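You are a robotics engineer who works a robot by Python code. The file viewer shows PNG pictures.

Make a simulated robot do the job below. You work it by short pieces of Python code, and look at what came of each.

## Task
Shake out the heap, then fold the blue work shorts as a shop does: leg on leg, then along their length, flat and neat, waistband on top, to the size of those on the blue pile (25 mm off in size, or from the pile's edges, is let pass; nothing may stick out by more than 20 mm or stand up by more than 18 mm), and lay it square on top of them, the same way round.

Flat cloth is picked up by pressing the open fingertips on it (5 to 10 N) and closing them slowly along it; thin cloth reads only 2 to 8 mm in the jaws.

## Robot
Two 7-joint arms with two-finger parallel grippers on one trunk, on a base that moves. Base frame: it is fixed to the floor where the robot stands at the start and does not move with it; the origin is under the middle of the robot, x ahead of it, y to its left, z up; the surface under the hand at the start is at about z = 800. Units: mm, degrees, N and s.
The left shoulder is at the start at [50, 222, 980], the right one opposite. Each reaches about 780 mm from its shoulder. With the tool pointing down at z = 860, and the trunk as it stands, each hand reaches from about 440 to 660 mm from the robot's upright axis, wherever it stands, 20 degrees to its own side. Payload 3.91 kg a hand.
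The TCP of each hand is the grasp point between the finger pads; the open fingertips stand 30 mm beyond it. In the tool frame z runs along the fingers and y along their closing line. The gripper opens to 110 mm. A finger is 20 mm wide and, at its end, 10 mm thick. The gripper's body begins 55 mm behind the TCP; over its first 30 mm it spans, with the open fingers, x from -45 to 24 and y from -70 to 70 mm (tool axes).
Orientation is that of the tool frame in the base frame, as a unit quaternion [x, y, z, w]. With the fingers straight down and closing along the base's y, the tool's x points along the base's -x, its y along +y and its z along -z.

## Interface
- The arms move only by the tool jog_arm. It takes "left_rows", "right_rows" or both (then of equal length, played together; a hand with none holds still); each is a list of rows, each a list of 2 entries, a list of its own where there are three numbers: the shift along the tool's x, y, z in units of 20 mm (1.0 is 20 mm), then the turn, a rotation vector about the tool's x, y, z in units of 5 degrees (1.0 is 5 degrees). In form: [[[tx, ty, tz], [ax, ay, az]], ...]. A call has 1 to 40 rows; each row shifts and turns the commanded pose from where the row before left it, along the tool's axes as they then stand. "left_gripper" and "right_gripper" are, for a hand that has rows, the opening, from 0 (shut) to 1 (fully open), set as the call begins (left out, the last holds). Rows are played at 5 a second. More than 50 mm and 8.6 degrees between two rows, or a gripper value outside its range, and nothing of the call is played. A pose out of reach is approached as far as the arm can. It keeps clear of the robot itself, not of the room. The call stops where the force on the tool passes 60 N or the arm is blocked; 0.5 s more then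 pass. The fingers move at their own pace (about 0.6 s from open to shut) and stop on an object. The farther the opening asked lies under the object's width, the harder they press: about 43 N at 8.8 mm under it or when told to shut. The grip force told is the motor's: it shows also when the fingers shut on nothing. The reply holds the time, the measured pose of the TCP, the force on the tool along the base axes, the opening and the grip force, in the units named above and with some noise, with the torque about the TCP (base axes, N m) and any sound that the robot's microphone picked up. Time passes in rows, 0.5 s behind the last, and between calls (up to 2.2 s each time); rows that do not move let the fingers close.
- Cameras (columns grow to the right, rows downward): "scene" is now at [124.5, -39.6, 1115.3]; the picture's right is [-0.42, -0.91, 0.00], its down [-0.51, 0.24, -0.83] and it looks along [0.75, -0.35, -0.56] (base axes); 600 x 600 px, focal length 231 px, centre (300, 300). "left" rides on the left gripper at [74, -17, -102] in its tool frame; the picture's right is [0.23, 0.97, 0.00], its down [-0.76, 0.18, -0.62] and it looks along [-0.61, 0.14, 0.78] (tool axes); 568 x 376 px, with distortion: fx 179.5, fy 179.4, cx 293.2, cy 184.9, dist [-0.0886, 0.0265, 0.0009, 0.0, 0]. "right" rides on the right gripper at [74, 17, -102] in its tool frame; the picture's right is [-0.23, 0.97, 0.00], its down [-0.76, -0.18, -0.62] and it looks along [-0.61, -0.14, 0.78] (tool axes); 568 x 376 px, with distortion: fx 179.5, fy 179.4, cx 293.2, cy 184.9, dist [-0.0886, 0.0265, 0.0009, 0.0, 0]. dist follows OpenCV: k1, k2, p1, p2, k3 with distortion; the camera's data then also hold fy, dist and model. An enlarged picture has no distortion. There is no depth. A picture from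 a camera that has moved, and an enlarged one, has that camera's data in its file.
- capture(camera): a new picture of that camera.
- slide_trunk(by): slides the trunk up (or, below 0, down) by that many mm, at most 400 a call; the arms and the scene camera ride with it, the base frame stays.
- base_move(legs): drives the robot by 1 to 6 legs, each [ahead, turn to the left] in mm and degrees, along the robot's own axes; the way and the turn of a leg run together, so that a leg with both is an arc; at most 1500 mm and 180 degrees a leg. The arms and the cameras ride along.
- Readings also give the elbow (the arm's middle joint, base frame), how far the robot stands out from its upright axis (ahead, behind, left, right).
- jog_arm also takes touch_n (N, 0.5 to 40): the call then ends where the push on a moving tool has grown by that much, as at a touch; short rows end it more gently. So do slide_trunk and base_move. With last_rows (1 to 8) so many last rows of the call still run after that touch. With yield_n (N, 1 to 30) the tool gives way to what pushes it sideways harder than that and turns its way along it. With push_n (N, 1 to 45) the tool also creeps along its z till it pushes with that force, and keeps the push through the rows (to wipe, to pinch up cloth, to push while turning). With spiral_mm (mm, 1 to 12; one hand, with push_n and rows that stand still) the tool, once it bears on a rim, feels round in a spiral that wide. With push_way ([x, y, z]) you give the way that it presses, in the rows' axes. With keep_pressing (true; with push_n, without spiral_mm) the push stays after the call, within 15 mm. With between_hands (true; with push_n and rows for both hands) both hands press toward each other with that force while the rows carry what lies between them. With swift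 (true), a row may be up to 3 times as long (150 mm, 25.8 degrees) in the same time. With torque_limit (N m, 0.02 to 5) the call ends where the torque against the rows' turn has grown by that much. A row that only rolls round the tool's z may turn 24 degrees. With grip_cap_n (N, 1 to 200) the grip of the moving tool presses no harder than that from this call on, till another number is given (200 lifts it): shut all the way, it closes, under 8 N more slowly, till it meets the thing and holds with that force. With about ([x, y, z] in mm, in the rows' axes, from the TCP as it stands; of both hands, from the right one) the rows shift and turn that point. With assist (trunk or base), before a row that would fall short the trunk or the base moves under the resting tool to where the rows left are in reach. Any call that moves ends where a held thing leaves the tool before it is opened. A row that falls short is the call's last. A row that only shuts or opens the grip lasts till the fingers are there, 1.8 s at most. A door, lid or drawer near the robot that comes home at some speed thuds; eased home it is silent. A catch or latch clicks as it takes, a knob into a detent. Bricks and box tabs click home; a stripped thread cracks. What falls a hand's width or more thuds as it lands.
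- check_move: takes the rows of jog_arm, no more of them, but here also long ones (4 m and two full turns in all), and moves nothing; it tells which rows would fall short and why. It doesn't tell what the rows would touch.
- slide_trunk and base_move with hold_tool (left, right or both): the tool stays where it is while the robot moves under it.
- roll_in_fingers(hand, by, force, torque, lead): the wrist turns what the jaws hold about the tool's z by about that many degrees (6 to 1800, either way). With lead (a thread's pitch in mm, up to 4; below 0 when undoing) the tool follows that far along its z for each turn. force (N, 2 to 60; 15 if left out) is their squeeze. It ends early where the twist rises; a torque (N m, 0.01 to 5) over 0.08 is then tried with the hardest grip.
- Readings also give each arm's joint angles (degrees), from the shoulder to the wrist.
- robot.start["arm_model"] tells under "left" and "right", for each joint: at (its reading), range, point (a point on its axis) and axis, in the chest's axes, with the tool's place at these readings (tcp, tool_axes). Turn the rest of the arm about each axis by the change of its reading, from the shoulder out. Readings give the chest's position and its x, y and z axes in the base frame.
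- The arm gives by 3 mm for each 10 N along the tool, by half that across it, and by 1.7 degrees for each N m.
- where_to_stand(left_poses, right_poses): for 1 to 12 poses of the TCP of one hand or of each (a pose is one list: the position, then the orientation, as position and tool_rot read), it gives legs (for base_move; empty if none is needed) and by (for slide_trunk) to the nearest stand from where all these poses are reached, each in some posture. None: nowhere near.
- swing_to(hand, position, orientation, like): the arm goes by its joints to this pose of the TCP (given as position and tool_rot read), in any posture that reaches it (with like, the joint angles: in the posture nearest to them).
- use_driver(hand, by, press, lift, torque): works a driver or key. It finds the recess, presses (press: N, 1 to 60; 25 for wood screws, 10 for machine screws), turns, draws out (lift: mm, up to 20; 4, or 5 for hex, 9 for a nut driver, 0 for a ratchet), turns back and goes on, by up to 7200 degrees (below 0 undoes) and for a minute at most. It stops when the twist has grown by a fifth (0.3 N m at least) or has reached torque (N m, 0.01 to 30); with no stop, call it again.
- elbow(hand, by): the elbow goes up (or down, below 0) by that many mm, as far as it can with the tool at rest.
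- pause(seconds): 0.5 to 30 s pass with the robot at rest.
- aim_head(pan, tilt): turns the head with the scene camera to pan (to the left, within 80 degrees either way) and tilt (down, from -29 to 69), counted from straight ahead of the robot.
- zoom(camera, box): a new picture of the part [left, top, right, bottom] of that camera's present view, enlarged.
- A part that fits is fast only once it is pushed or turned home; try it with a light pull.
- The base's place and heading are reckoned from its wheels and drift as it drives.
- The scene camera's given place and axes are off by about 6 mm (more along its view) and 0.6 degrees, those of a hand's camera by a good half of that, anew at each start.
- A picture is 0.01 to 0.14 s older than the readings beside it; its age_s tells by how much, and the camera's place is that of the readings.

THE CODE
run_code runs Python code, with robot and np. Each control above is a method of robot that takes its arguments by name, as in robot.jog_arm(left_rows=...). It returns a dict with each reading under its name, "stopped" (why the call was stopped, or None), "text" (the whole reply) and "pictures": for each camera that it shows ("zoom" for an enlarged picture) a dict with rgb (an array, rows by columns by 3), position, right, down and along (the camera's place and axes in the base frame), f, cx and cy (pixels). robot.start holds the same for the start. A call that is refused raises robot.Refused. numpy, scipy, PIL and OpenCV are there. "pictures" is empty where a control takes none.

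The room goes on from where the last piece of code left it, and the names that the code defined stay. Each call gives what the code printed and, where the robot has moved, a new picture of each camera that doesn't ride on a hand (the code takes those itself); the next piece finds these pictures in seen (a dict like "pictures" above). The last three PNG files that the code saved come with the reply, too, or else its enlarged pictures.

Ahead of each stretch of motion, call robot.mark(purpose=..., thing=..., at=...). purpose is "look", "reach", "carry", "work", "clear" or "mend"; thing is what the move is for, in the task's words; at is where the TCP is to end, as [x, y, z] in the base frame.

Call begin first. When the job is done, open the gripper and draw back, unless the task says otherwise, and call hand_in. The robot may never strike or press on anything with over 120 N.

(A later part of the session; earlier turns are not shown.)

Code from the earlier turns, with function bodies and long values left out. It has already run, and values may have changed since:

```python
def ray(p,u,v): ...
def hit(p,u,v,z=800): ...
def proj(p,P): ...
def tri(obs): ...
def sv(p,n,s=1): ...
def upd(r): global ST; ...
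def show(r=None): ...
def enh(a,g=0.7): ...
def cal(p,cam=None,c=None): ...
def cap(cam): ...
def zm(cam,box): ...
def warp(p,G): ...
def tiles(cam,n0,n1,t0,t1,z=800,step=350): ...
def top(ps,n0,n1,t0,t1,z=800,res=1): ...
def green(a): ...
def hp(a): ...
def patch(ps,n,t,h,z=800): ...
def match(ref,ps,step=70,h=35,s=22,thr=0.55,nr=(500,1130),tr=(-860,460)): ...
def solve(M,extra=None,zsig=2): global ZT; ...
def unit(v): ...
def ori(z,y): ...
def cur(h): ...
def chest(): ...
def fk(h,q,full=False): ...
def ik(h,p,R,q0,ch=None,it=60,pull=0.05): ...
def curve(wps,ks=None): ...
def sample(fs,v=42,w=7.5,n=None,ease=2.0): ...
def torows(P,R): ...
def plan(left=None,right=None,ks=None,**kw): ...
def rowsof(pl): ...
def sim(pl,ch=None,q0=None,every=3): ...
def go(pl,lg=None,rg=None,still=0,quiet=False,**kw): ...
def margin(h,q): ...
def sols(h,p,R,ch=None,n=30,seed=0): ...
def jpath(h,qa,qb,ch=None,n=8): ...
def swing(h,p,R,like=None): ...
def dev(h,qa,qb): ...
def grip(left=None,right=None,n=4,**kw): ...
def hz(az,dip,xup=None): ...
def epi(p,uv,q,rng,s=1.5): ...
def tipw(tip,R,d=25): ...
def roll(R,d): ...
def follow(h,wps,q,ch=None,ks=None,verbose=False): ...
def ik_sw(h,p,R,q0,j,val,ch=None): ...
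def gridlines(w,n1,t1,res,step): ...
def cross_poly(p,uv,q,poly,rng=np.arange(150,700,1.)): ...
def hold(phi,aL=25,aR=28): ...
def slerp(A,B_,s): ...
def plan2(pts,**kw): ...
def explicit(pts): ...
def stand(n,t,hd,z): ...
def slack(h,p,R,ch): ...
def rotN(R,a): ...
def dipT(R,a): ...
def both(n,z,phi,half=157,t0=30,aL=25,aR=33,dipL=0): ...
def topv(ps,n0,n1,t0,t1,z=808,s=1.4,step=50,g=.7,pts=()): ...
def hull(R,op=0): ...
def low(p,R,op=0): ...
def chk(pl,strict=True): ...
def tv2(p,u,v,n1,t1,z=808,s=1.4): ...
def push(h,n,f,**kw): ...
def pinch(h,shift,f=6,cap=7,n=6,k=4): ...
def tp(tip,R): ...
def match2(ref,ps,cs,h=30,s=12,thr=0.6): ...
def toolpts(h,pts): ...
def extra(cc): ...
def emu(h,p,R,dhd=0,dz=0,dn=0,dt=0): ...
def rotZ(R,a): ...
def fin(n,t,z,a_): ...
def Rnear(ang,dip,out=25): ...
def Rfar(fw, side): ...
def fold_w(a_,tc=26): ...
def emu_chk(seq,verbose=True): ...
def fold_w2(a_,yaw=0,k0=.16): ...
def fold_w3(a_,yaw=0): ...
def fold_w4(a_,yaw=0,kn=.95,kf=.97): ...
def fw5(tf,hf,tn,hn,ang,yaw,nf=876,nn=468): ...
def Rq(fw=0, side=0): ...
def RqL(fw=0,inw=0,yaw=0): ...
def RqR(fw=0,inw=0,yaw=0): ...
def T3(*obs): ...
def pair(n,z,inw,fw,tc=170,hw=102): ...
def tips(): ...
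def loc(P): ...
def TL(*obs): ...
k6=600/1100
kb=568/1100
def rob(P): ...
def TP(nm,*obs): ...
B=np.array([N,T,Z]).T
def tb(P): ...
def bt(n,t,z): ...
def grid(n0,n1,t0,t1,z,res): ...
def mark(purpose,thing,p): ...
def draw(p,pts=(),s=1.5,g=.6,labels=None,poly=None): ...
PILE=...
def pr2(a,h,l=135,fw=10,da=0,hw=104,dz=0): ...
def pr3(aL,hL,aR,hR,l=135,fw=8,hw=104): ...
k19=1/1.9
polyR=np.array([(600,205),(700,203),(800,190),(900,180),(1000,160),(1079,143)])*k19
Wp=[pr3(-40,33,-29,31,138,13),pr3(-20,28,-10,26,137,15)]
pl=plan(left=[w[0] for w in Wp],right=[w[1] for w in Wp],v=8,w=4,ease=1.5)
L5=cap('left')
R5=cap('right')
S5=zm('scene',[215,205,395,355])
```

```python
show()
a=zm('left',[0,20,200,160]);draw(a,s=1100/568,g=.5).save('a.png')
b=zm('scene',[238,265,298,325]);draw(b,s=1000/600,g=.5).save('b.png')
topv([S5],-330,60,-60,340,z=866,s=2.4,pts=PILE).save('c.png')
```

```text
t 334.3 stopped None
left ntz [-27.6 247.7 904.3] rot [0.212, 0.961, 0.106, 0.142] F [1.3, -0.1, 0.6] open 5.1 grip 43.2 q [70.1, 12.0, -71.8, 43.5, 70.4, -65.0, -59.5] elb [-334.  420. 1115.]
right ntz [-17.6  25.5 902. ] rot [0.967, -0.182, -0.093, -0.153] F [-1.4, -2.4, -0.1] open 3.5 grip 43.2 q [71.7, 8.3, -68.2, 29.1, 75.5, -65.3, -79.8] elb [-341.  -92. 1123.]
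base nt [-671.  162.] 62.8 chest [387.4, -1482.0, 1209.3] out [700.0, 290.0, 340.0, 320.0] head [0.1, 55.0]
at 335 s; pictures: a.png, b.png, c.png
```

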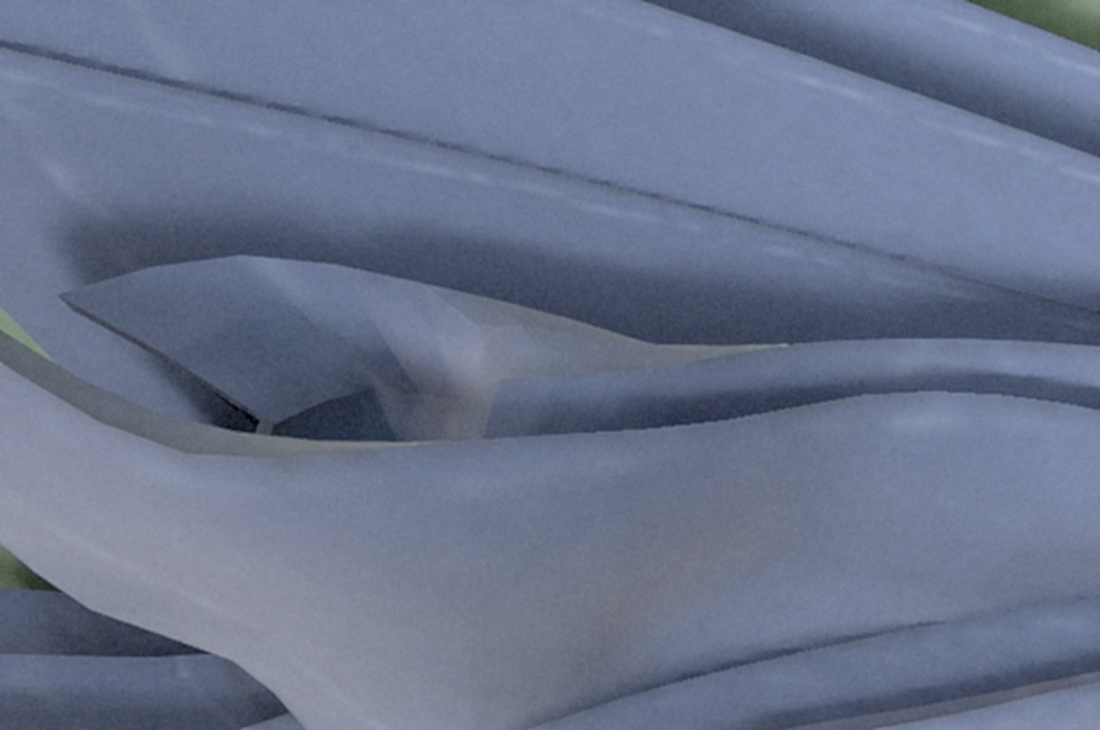

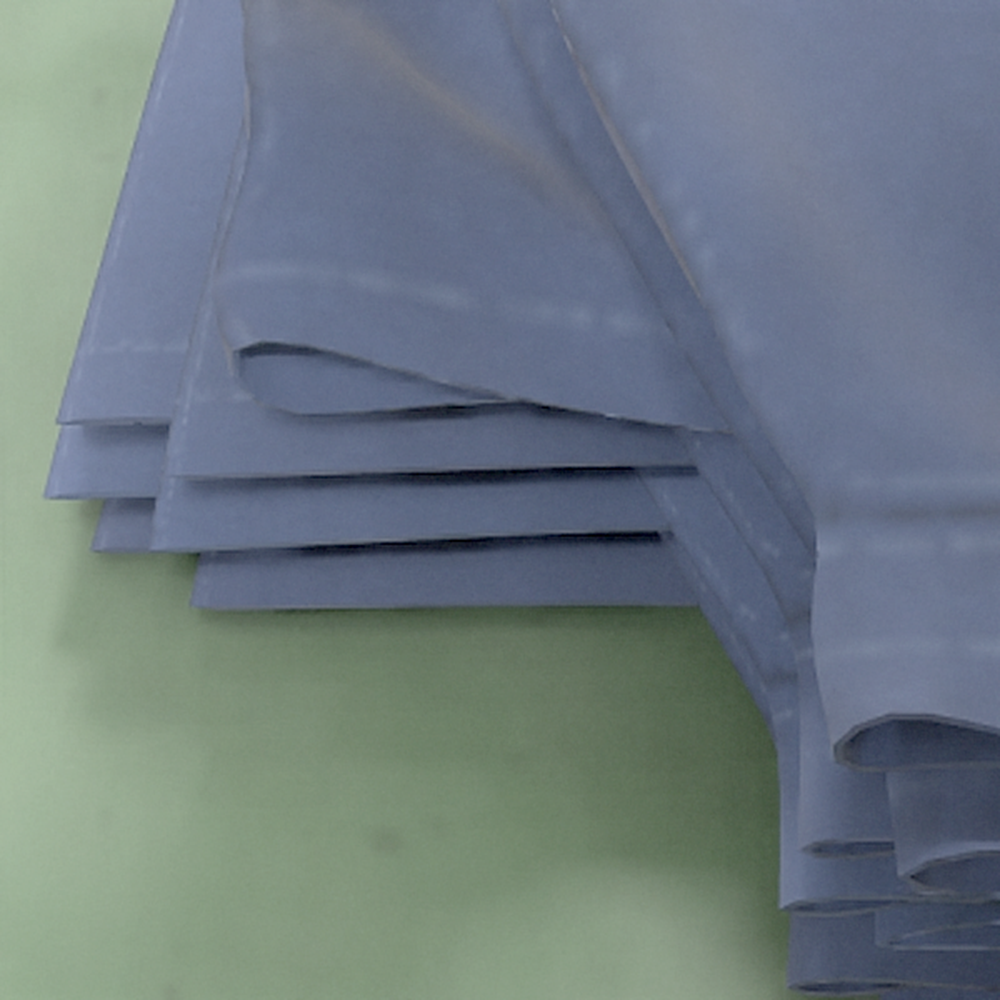

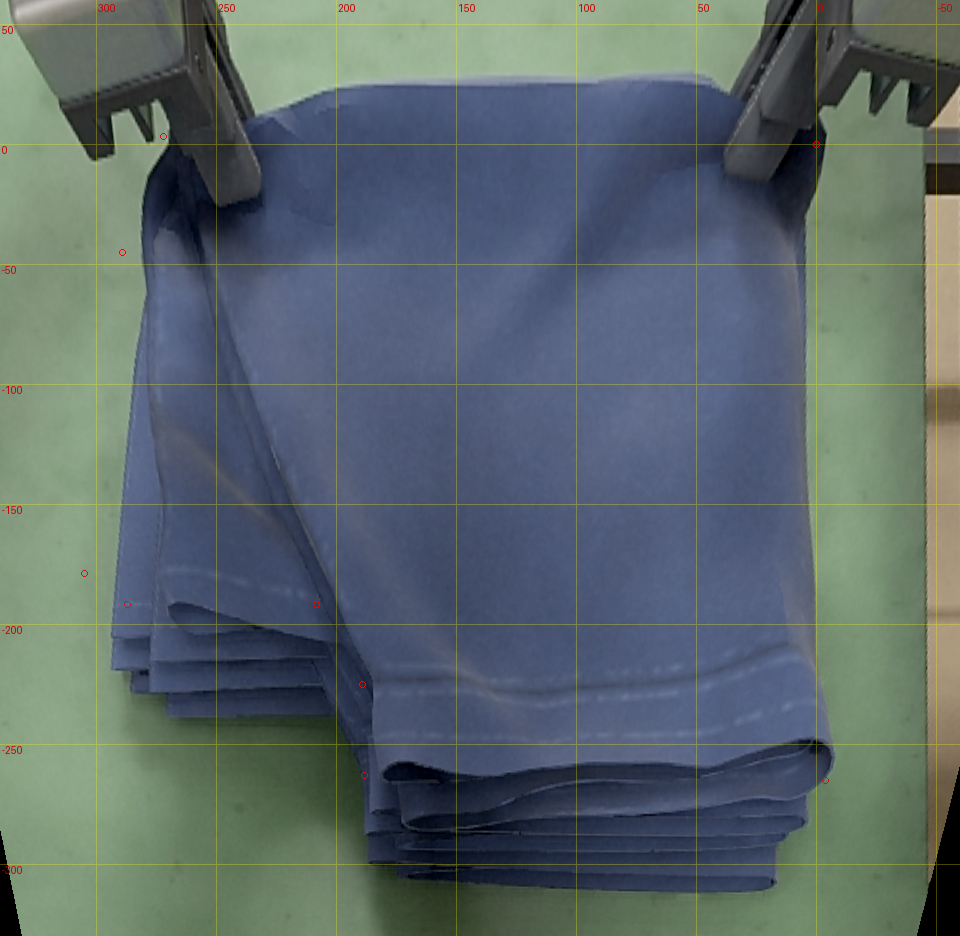

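```python
pL,RL=cur('left');pR,RR=cur('right')
tl=pL+[-45,50,105];tr=pR+[-50,-50,105]
pl=plan(left=[(pL-22*RL[:,2]+[2,2,6],RL),(tl,RL)],right=[(pR-22*RR[:,2]+[2,-2,6],RR),(tr,RR)],ks=[0,.25,1],v=20,w=5,ease=2.5);chk(pl)
mark('clear','blue work shorts',tr)
r=grip(left=26/110,right=24/110,n=3)
r=go(pl,still=1)
L5=zm('left',[60,0,420,230]);draw(L5,s=1100/568).save('a.png')
R5=zm('right',[170,0,530,230]);draw(R5,s=1100/568).save('b.png')
S5=zm('scene',[225,205,385,345]);draw(S5,s=1100/600).save('c.png')
```

```text
9 rows: every row is in reach
left at [-27.7 247.9 904.2] F [1.0, 0.7, 0.9] open 26.2 grip 0.0
right at [-16.5  25.5 901.3] F [0.6, -0.2, -2.6] open 23.7 grip 0.0
t 335.9 None ['left_mean force: [0.98, 0.74, 0.83]', 'right_mean force: [0.25, -0.75, -1.78]', 'stops so far: 1']
left at [ -72.4  298.1 1008.6] err [ 0.2  0.4 -0.7] 0.0 F [1.7, 0.6, 0.8] open 25.9 grip 0.1 q [ 76.  31. -70.  73.  74. -78. -48.]
right at [ -66.7  -24.2 1007.1] err [0.9 0.3 0.1] 0.0 F [0.7, 0.1, -3.1] open 23.7 grip 0.1 q [ 75.  31. -68.  66.  78. -78. -64.]
rows 10 t 338.3 stopped None ["left joints allow a turn about the tool's z of: [120.0, -270.0]", "right joints allow a turn about the tool's z of: [240.0, -110.0]", 'stops so far: 1']
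at 338 s; pictures: scene, a.png, b.png, c.png
```

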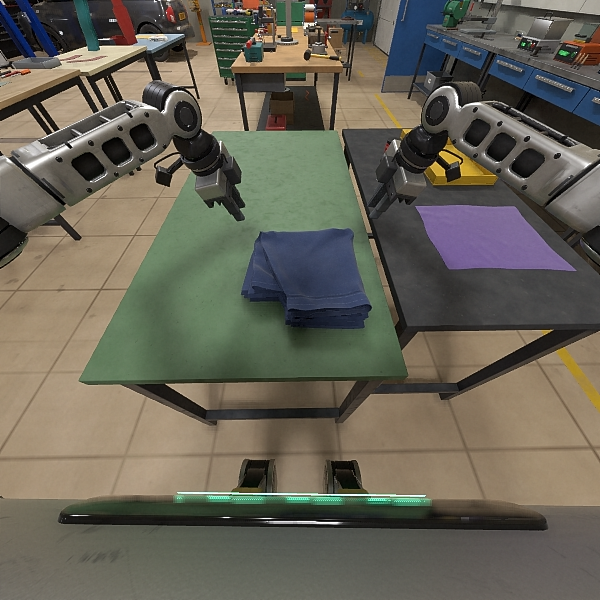

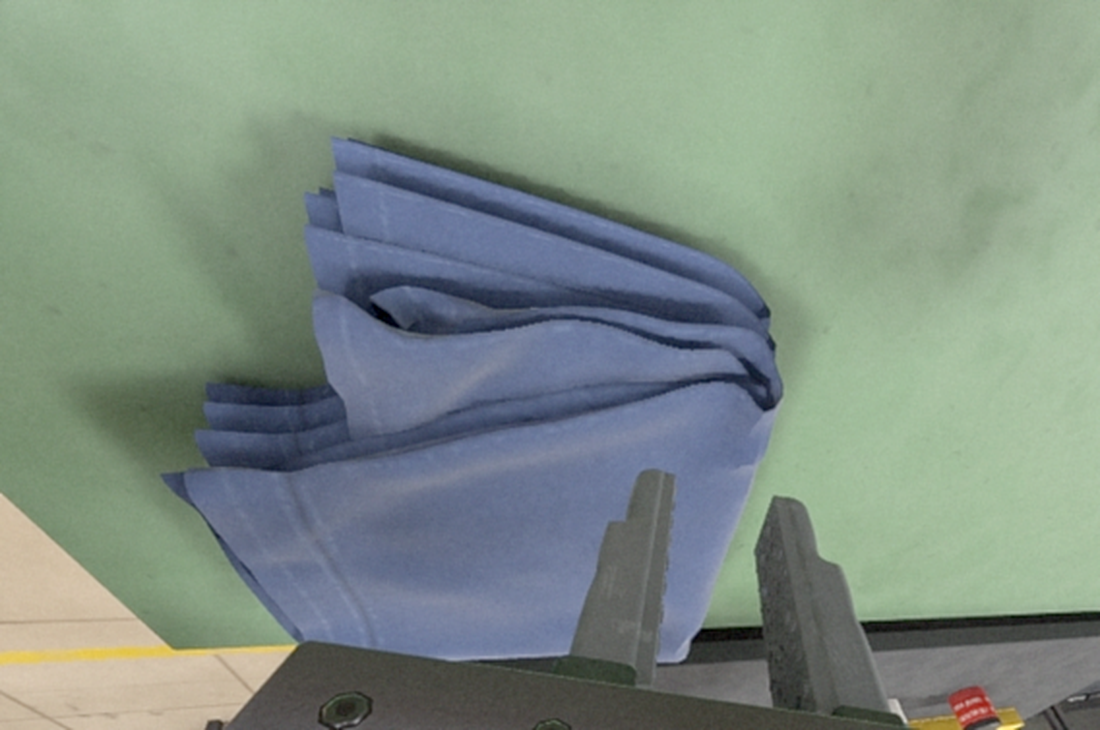

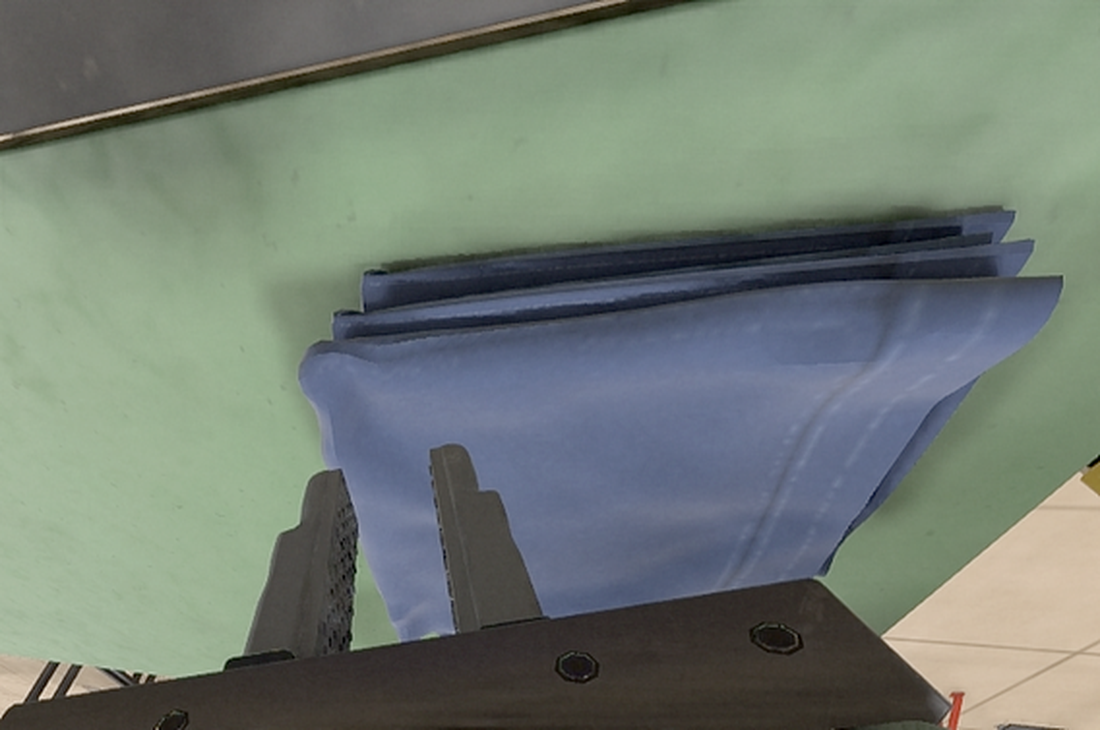

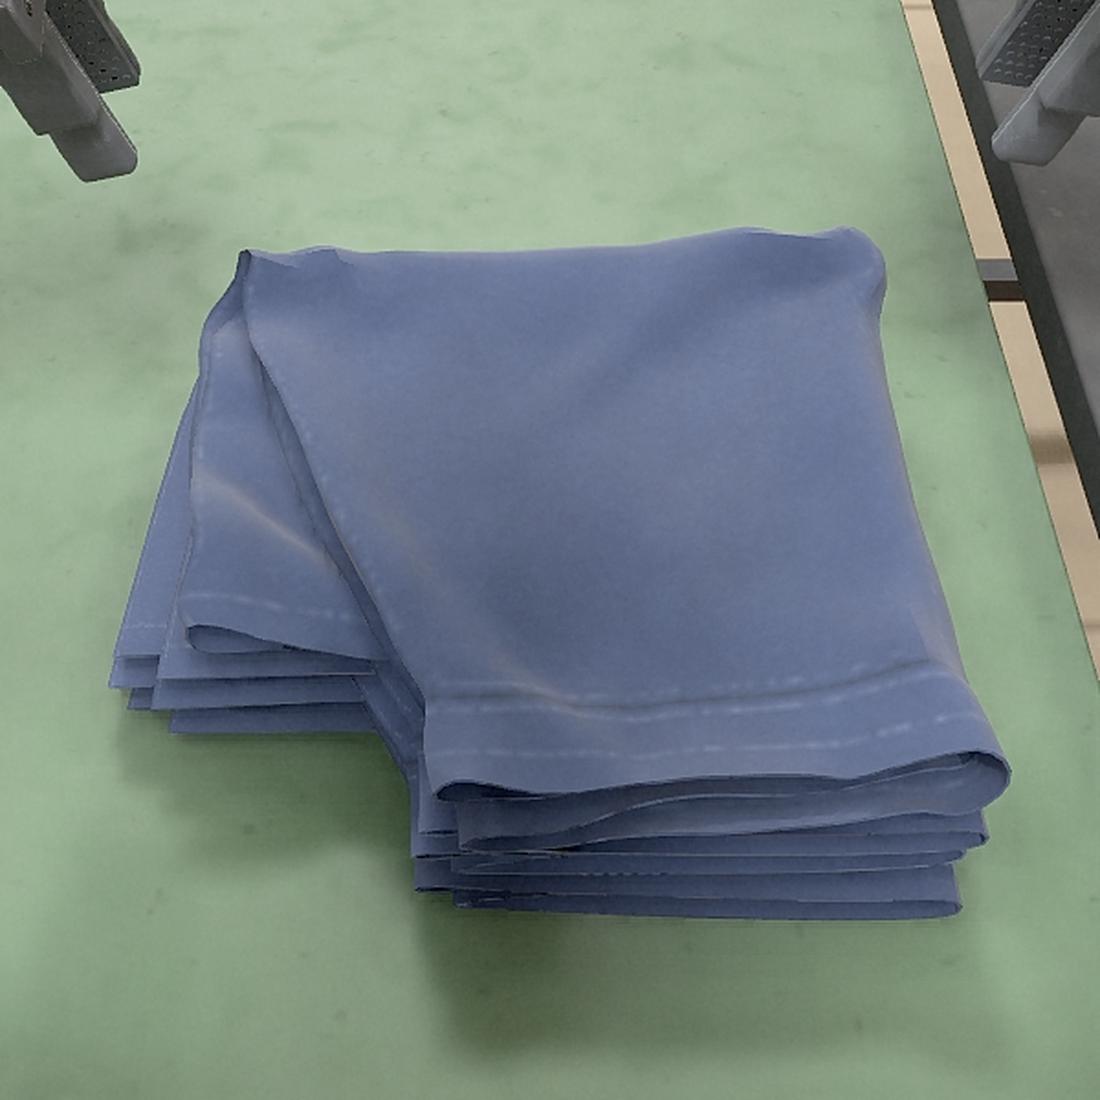

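```python
print('fold L top',T3((S5,246*k6,252*k6),(L5,763*kb,409*kb)))
print('fold L bump',T3((S5,330*k6,247*k6),(L5,755*kb,465*kb)))
print('fold R top (S,R)',T3((S5,860*k6,235*k6),(R5,301*kb,380*kb)))
print('fold R top (S,L)',T3((S5,850*k6,230*k6),(L5,687*kb,660*kb)))
print('waist L top',T3((S5,437*k6,795*k6),(L5,188*kb,474*kb)))
print('waist L low',T3((S5,462*k6,848*k6),(L5,162*kb,474*kb)))
print('waist R side',T3((S5,1008*k6,782*k6),(R5,1061*kb,285*kb)))
print('waist R top',T3((S5,970*k6,752*k6),(R5,1020*kb,345*kb)))
print('inner hem L',T3((S5,187*k6,630*k6),(L5,314*kb,300*kb)))
seamR=np.array([(895,300),(878,348),(845,385),(815,420),(790,465),(765,520),(738,580)])*kb
for uv in[(935,660),(900,668),(850,682),(780,690),(700,700),(640,708)]:
    print('band seam R',uv,cross_poly(S5,np.array(uv)*k6,R5,seamR,rng=np.arange(400,900,.5)))
seamL=np.array([(285,478),(300,510),(325,548),(345,585),(362,640)])*kb
for uv in[(440,693),(480,693),(520,698),(570,708),(620,710),(700,700)]:
    print('band seam L',uv,cross_poly(S5,np.array(uv)*k6,L5,seamL,rng=np.arange(400,900,.5)))
edgeL=np.array([(285,474),(350,458),(420,443),(500,425),(580,410),(650,393),(700,382),(735,385),(762,408)])*kb
for uv in[(425,700),(385,630),(350,560),(315,480),(285,410),(255,350),(243,300)]:
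    print('side seam top',uv,cross_poly(S5,np.array(uv)*k6,L5,edgeL,rng=np.arange(400,900,.5)))
print('bottom hem tip',[tb(hit(L5,371*kb,298*kb,z)).round() for z in(838,846,854)])
a=zm('left',[255,70,335,220]);draw(a,s=1100/568,g=.5).save('a.png')
b=zm('right',[250,75,350,215]);draw(b,s=1100/568,g=.5).save('b.png')
c=zm('scene',[245,215,365,265]);draw(c,s=1100/600,g=.5).save('c.png')
```

```text
fold L top (array([-10., 263., 884.]), array([1.6, 1.6]))
fold L bump (array([ -2., 229., 881.]), array([0.2, 0.2]))
fold R top (S,R) (array([  5.,   9., 882.]), array([1.7, 1.7]))
fold R top (S,L) (array([ 12.,  10., 880.]), array([1.9, 1.9]))
waist L top (array([-261.,  181.,  861.]), array([0.9, 0.9]))
waist L low (array([-277.,  173.,  853.]), array([0.6, 0.6]))
waist R side (array([-262.,   -5.,  869.]), array([0.8, 0.8]))
waist R top (array([-257.,    9.,  879.]), array([1., 1.]))
inner hem L (array([-189.,  272.,  860.]), array([0.9, 0.9]))
band seam R (935, 660) (array([-218.,   12.,  877.]), np.float64(0.2))
band seam R (900, 668) (array([-219.,   24.,  873.]), np.float64(0.2))
band seam R (850, 682) (array([-220.,   40.,  867.]), np.float64(0.2))
band seam R (780, 690) (array([-220.,   63.,  863.]), np.float64(0.2))
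band seam R (700, 700) (array([-223.,   91.,  862.]), np.float64(0.3))
band seam R (640, 708) (array([-225.,  112.,  860.]), np.float64(0.2))
band seam L (440, 693) (array([-223.,  180.,  866.]), np.float64(0.2))
band seam L (480, 693) (array([-223.,  167.,  866.]), np.float64(0.2))
band seam L (520, 698) (array([-223.,  153.,  864.]), np.float64(0.3))
band seam L (570, 708) (array([-224.,  136.,  860.]), np.float64(0.2))
band seam L (620, 710) (array([-224.,  118.,  858.]), np.float64(0.1))
band seam L (700, 700) (array([-222.,   91.,  861.]), np.float64(0.1))
side seam top (425, 700) (array([-220.,  186.,  858.]), np.float64(0.1))
side seam top (385, 630) (array([-191.,  200.,  862.]), np.float64(0.2))
side seam top (350, 560) (array([-159.,  214.,  863.]), np.float64(0.1))
side seam top (315, 480) (array([-117.,  230.,  863.]), np.float64(0.2))
side seam top (285, 410) (array([-78., 244., 861.]), np.float64(0.1))
side seam top (255, 350) (array([-42., 259., 862.]), np.float64(0.1))
side seam top (243, 300) (array([-20., 265., 869.]), np.float64(0.1))
bottom hem tip [array([-176.,  265.,  838.]), array([-174.,  269.,  846.]), array([-172.,  274.,  854.])]
at 338 s; pictures: a.png, b.png, c.png
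```

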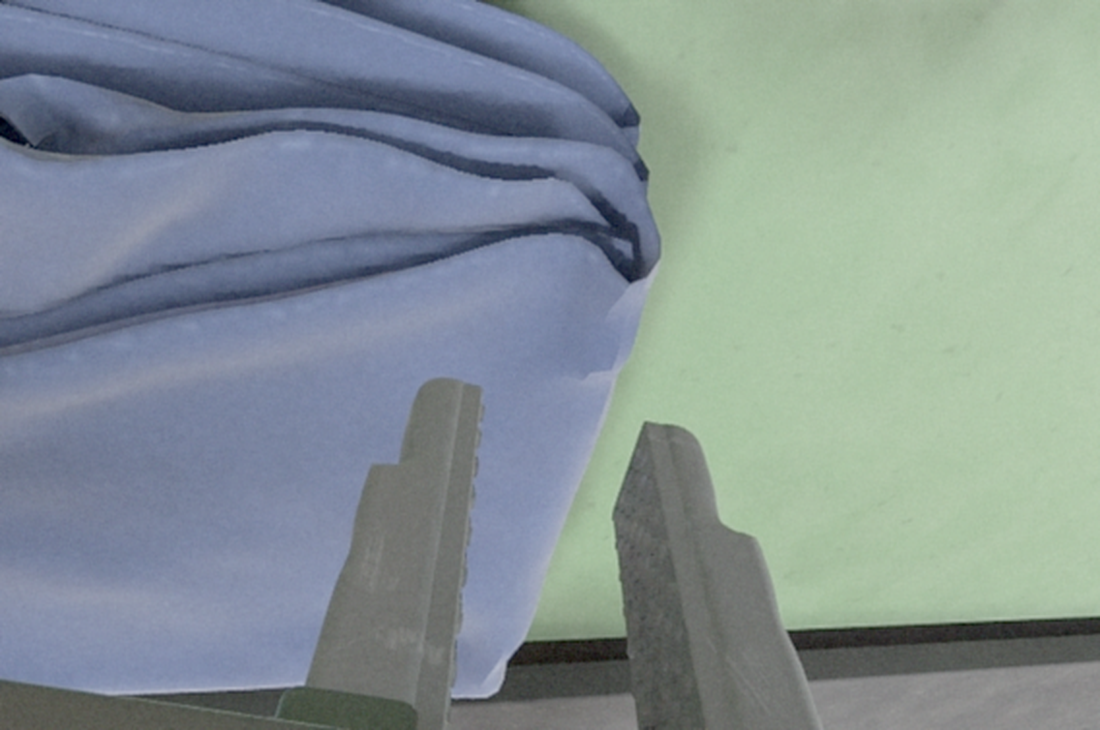

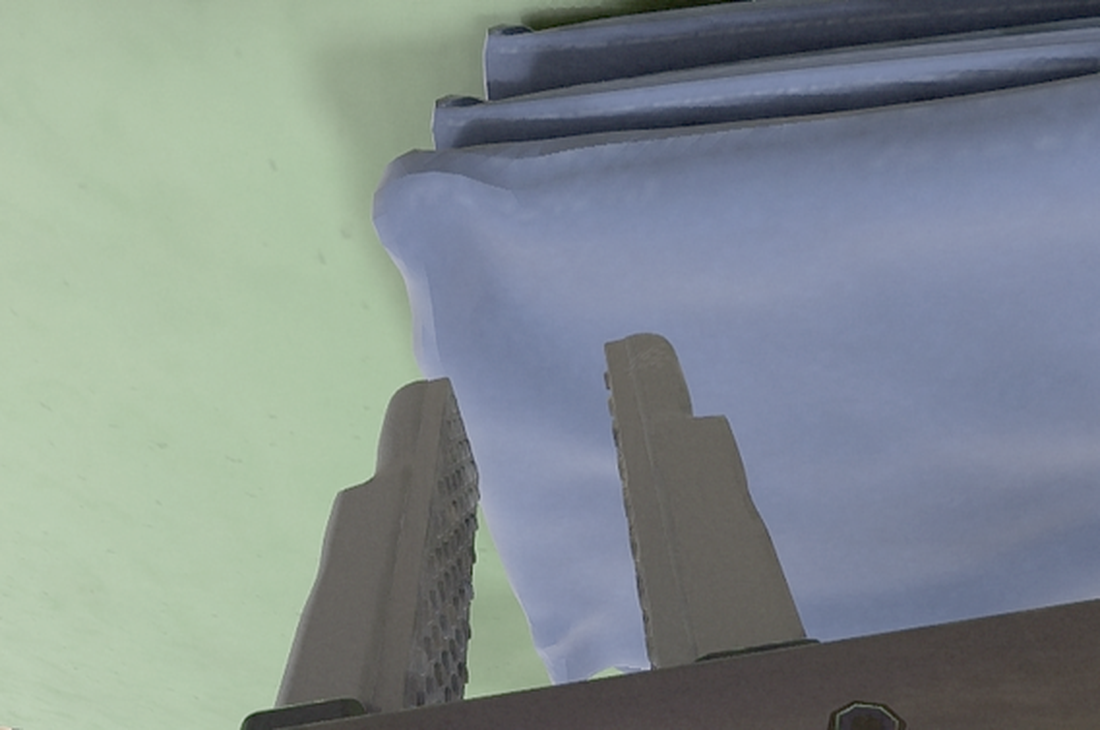

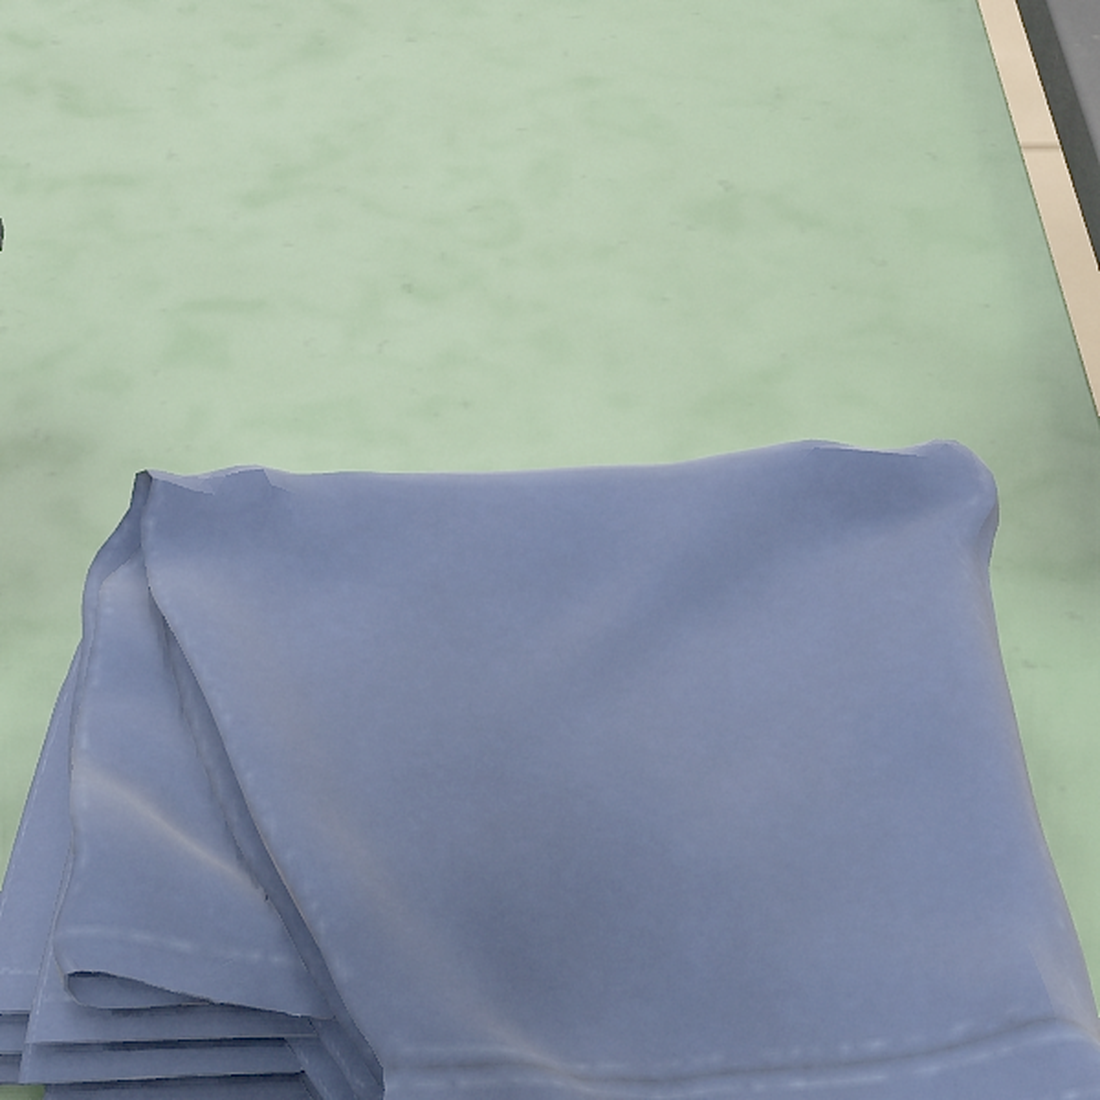

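```python
def sil(p,pts,k):
    D=[(tb(p['position']),B.T@ray(p,u*k,v*k)) for u,v in pts];return D
def profile(Ss,Ls,r=9):
    # silhouettes as ray fans: circle of radius r tangent to both, for each l
    out=[]
    for l in range(20,261,30):
        eq=[]
        for D in(Ss,Ls):
            o=D[0][0];P=np.array([o+d*(876-o[2])/d[2] for _,d in D]);i=np.argsort(P[:,1])
            if l<P[:,1].min()-12 or l>P[:,1].max()+12: break
            a=np.interp(l,P[i,1],P[i,0]);v=unit([a-o[0],876-o[2]]);n_=np.array([-v[1],v[0]]);eq.append((n_,n_@[a,876]-r))
        if len(eq)==2:
            c_=np.linalg.solve([e[0] for e in eq],[e[1] for e in eq]);out.append((l,round(c_[0]+r),round(c_[1]+r)))
    return out
Ss=sil(c,[(145,470),(200,472),(250,465),(330,472),(450,472),(560,468),(680,462),(750,450),(815,440),(890,449),(945,440)],k6)
Ls=sil(a,[(660,250),(650,285),(635,340),(617,375),(590,445),(560,520),(540,590),(525,642),(508,662),(503,690)],kb)
print('l, front a, top z',profile(Ss,Ls))
Rs_=sil(b,[(373,205),(385,245),(408,285),(414,345),(425,375),(480,505),(510,590),(535,650),(553,683)],kb)
print(profile(Ss,Rs_))
print(tb(c['position']),tb(a['position']),tb(b['position']))
```

```text
l, front a, top z [(20, 15, 880), (50, 16, 881), (80, 17, 876), (110, 15, 873), (140, 11, 875), (170, 9, 875), (200, 7, 877), (230, 3, 883), (260, 0, 883)]
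[(20, 9, 884), (50, 8, 887), (80, 13, 879), (110, 12, 875), (140, 10, 875), (170, 10, 874), (200, 8, 876), (230, 3, 883), (260, -1, 884)]
[-549.30226039  158.61015121 1299.57330256] [-115.42182642  392.41288246 1077.56656438] [ -99.16648748 -118.71561425 1084.44472064]
at 338 s; pictures: none, as the robot has not moved
```

```python
Rr=RqR(19,10);Rl=RqL(5,8)
wr=[tp([-14,26,905],Rr),tp([-8,30,868],Rr)]
wl=[tp([-140,275,930],slerp(cur('left')[1],Rl,.7)),tp([-163,250,890],Rl)]
pl=plan(left=wl,right=wr,ks=[0,.66,1],v=20,w=5,ease=2.5);chk(pl)
mark('work','fold of the blue work shorts, pressed flat',wr[-1][0])
r=go(pl,lg=0,rg=0,still=2)
print(tips())
R5=zm('right',[170,60,470,230]);draw(R5,s=1100/568).save('b.png')
S5=zm('scene',[225,205,385,345]);draw(S5,s=1100/600).save('c.png')
L5=zm('left',[160,40,500,230]);draw(L5,s=1100/568).save('a.png')
```

```text
11 rows: every row is in reach
left at [-165.8  254.1  919.7] err [-0.2 -0.1  0.1] 0.3 F [0.6, 0.2, 2.2] open 0.0 grip 33.2 q [ 68.  30. -77.  86.  71. -81. -35.]
right at [-17.3  23.9 895.6] err [ 0.3 -0.8 -0.3] 0.3 F [0.0, -1.0, -1.6] open 0.0 grip 33.4 q [ 70.  12. -71.  39.  68. -62. -68.]
rows 13 t 341.0 stopped None ['left_mean force: [1.11, 0.22, 1.88]', 'right_mean force: [-0.52, -1.2, -1.62]', "left joints allow a turn about the tool's z of: [140.0, -260.0]", "right joints allow a turn about the tool's z of: [250.0, -100.0]", 'stops so far: 1']
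[array([-163.18173222,  249.79404896,  890.12812317]), array([ -7.69757122,  29.10168399, 867.64859032])]
at 341 s; pictures: scene, b.png, c.png, a.png
```

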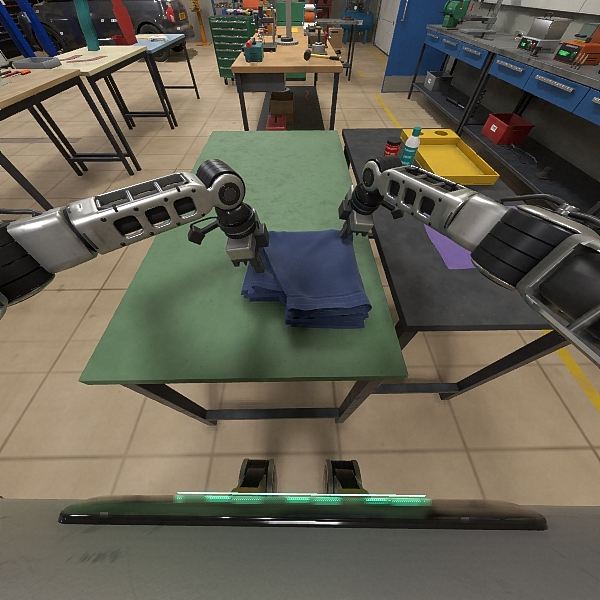

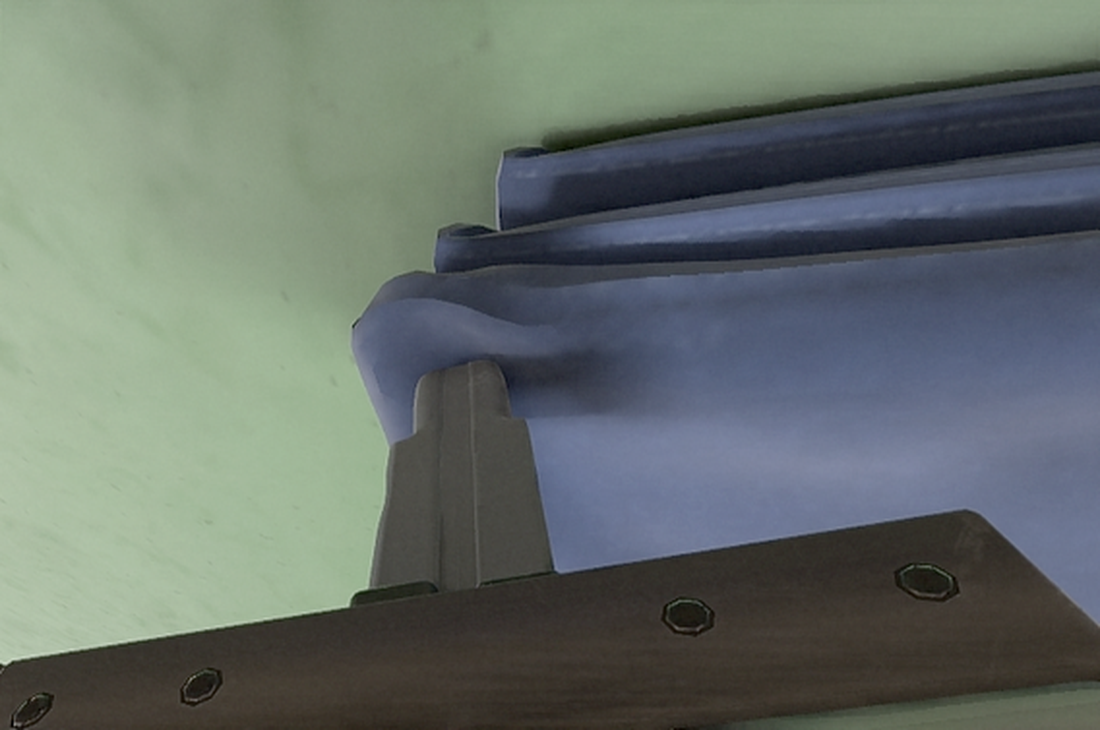

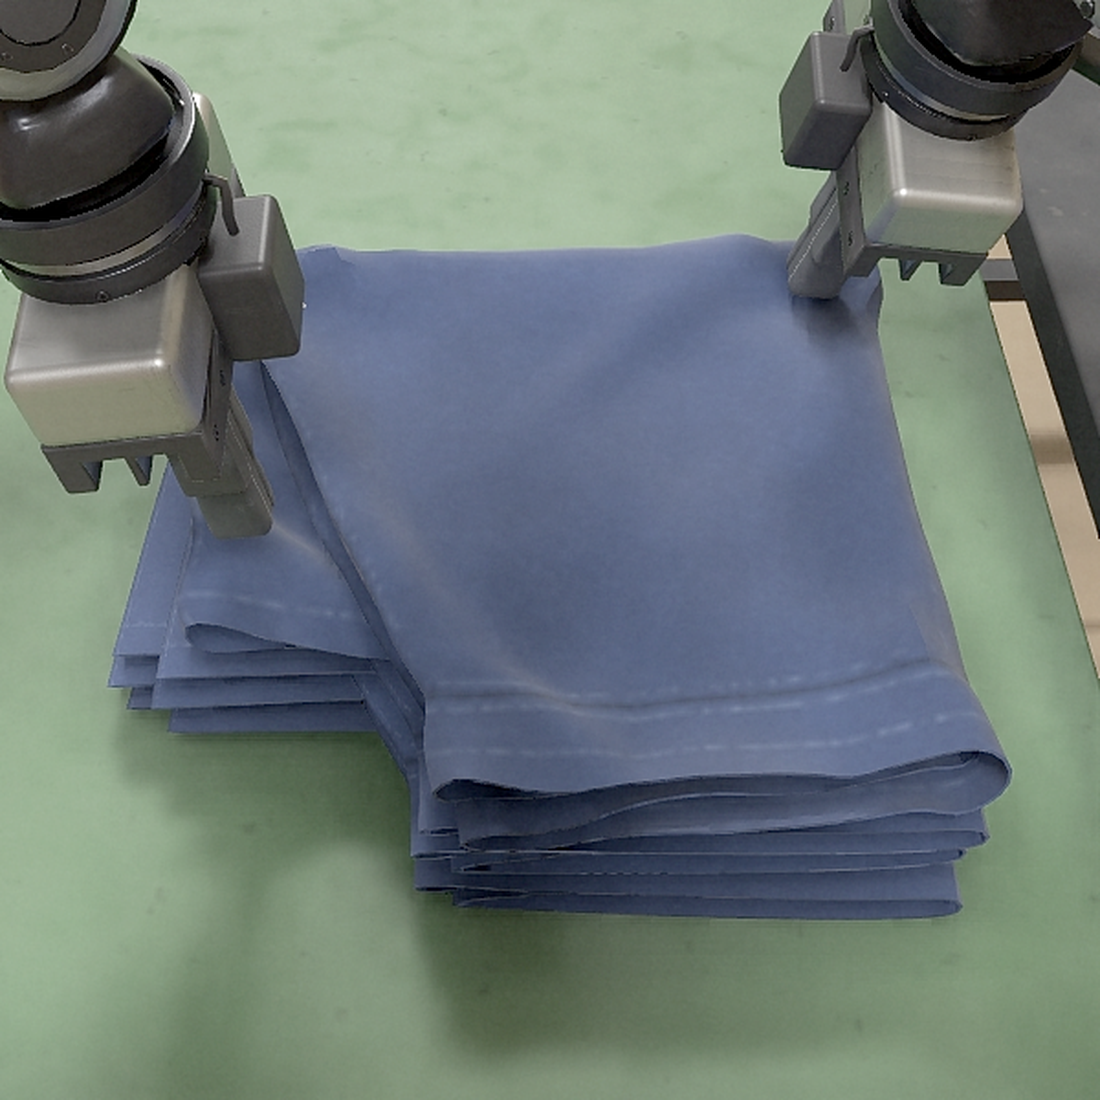

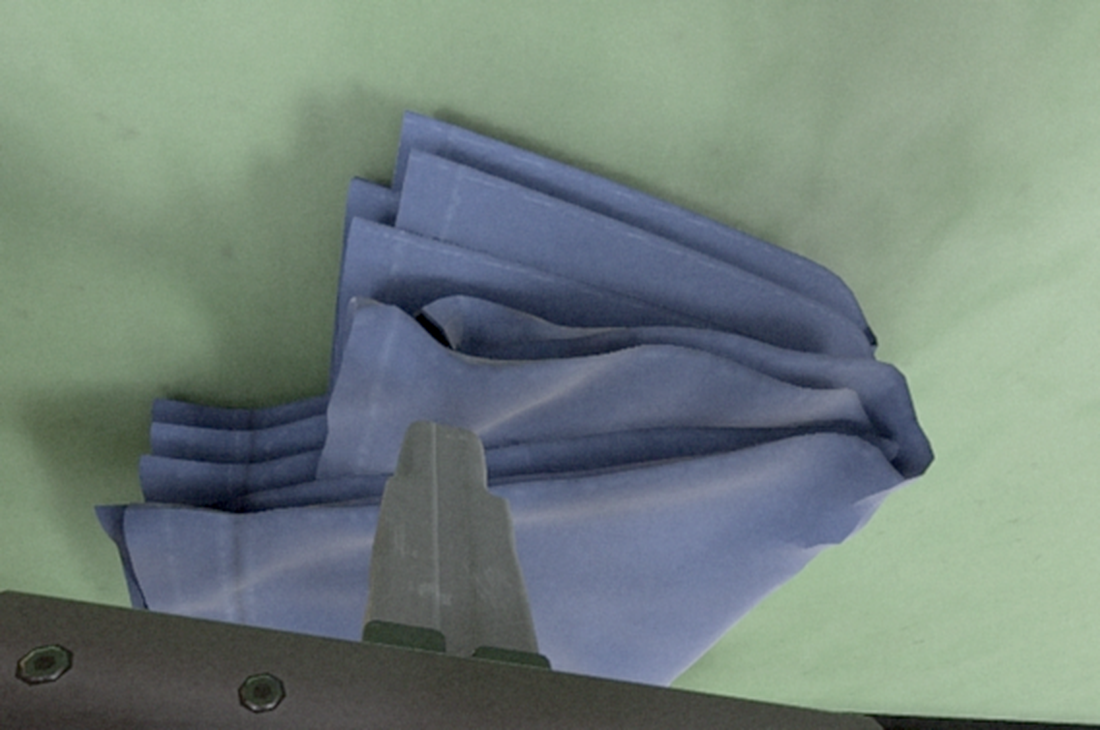

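```python
pl=plan(right=[tp([-10,29,861],Rr)],n=2,ease=.5)
r=go(pl)
r=push('right',6,5)
print(tips()[1])
p0,R0=cur('right')
pl=plan(right=[(p0+[-13,2,0],R0)],n=6,ease=1.5)
mark('work','fold of the blue work shorts, squared to the pile',p0+[-13,2,0])
r=go(pl,push_n=5)
print(tips()[1])
R5=zm('right',[170,60,470,230]);draw(R5,s=1100/568).save('b.png')
S5=zm('scene',[225,205,385,345]);draw(S5,s=1100/600).save('c.png')
L5=zm('left',[160,40,500,230]);draw(L5,s=1100/568).save('a.png')
```

```text
right at [-20.2  24.  890. ] err [-0.6  0.2  1.1] 0.4 F [0.9, 0.3, -1.1] open 0.0 grip 33.2 q [ 69.  12. -72.  40.  68. -62. -67.]
rows 2 t 341.9 stopped None ["right joints allow a turn about the tool's z of: [240.0, -100.0]", 'stops so far: 1']
push right [-18.6  24.5 887.1] [0.0, -1.08, 3.27] [-0.4, -2.0, 4.5] None
[ -8.8878962   29.59691406 859.16300377]
right at [-28.3  26.7 886.7] err [ 3.3  0.1 -0.4] 0.5 F [2.3, 2.6, 6.2] open 0.0 grip 32.8 q [ 68.  14. -72.  45.  66. -62. -64.]
rows 6 t 345.0 stopped None ["right joints allow a turn about the tool's z of: [250.0, -110.0]", 'stops so far: 1']
[-18.33968354  31.77196264 858.85214979]
at 345 s; pictures: scene, b.png, c.png, a.png
```

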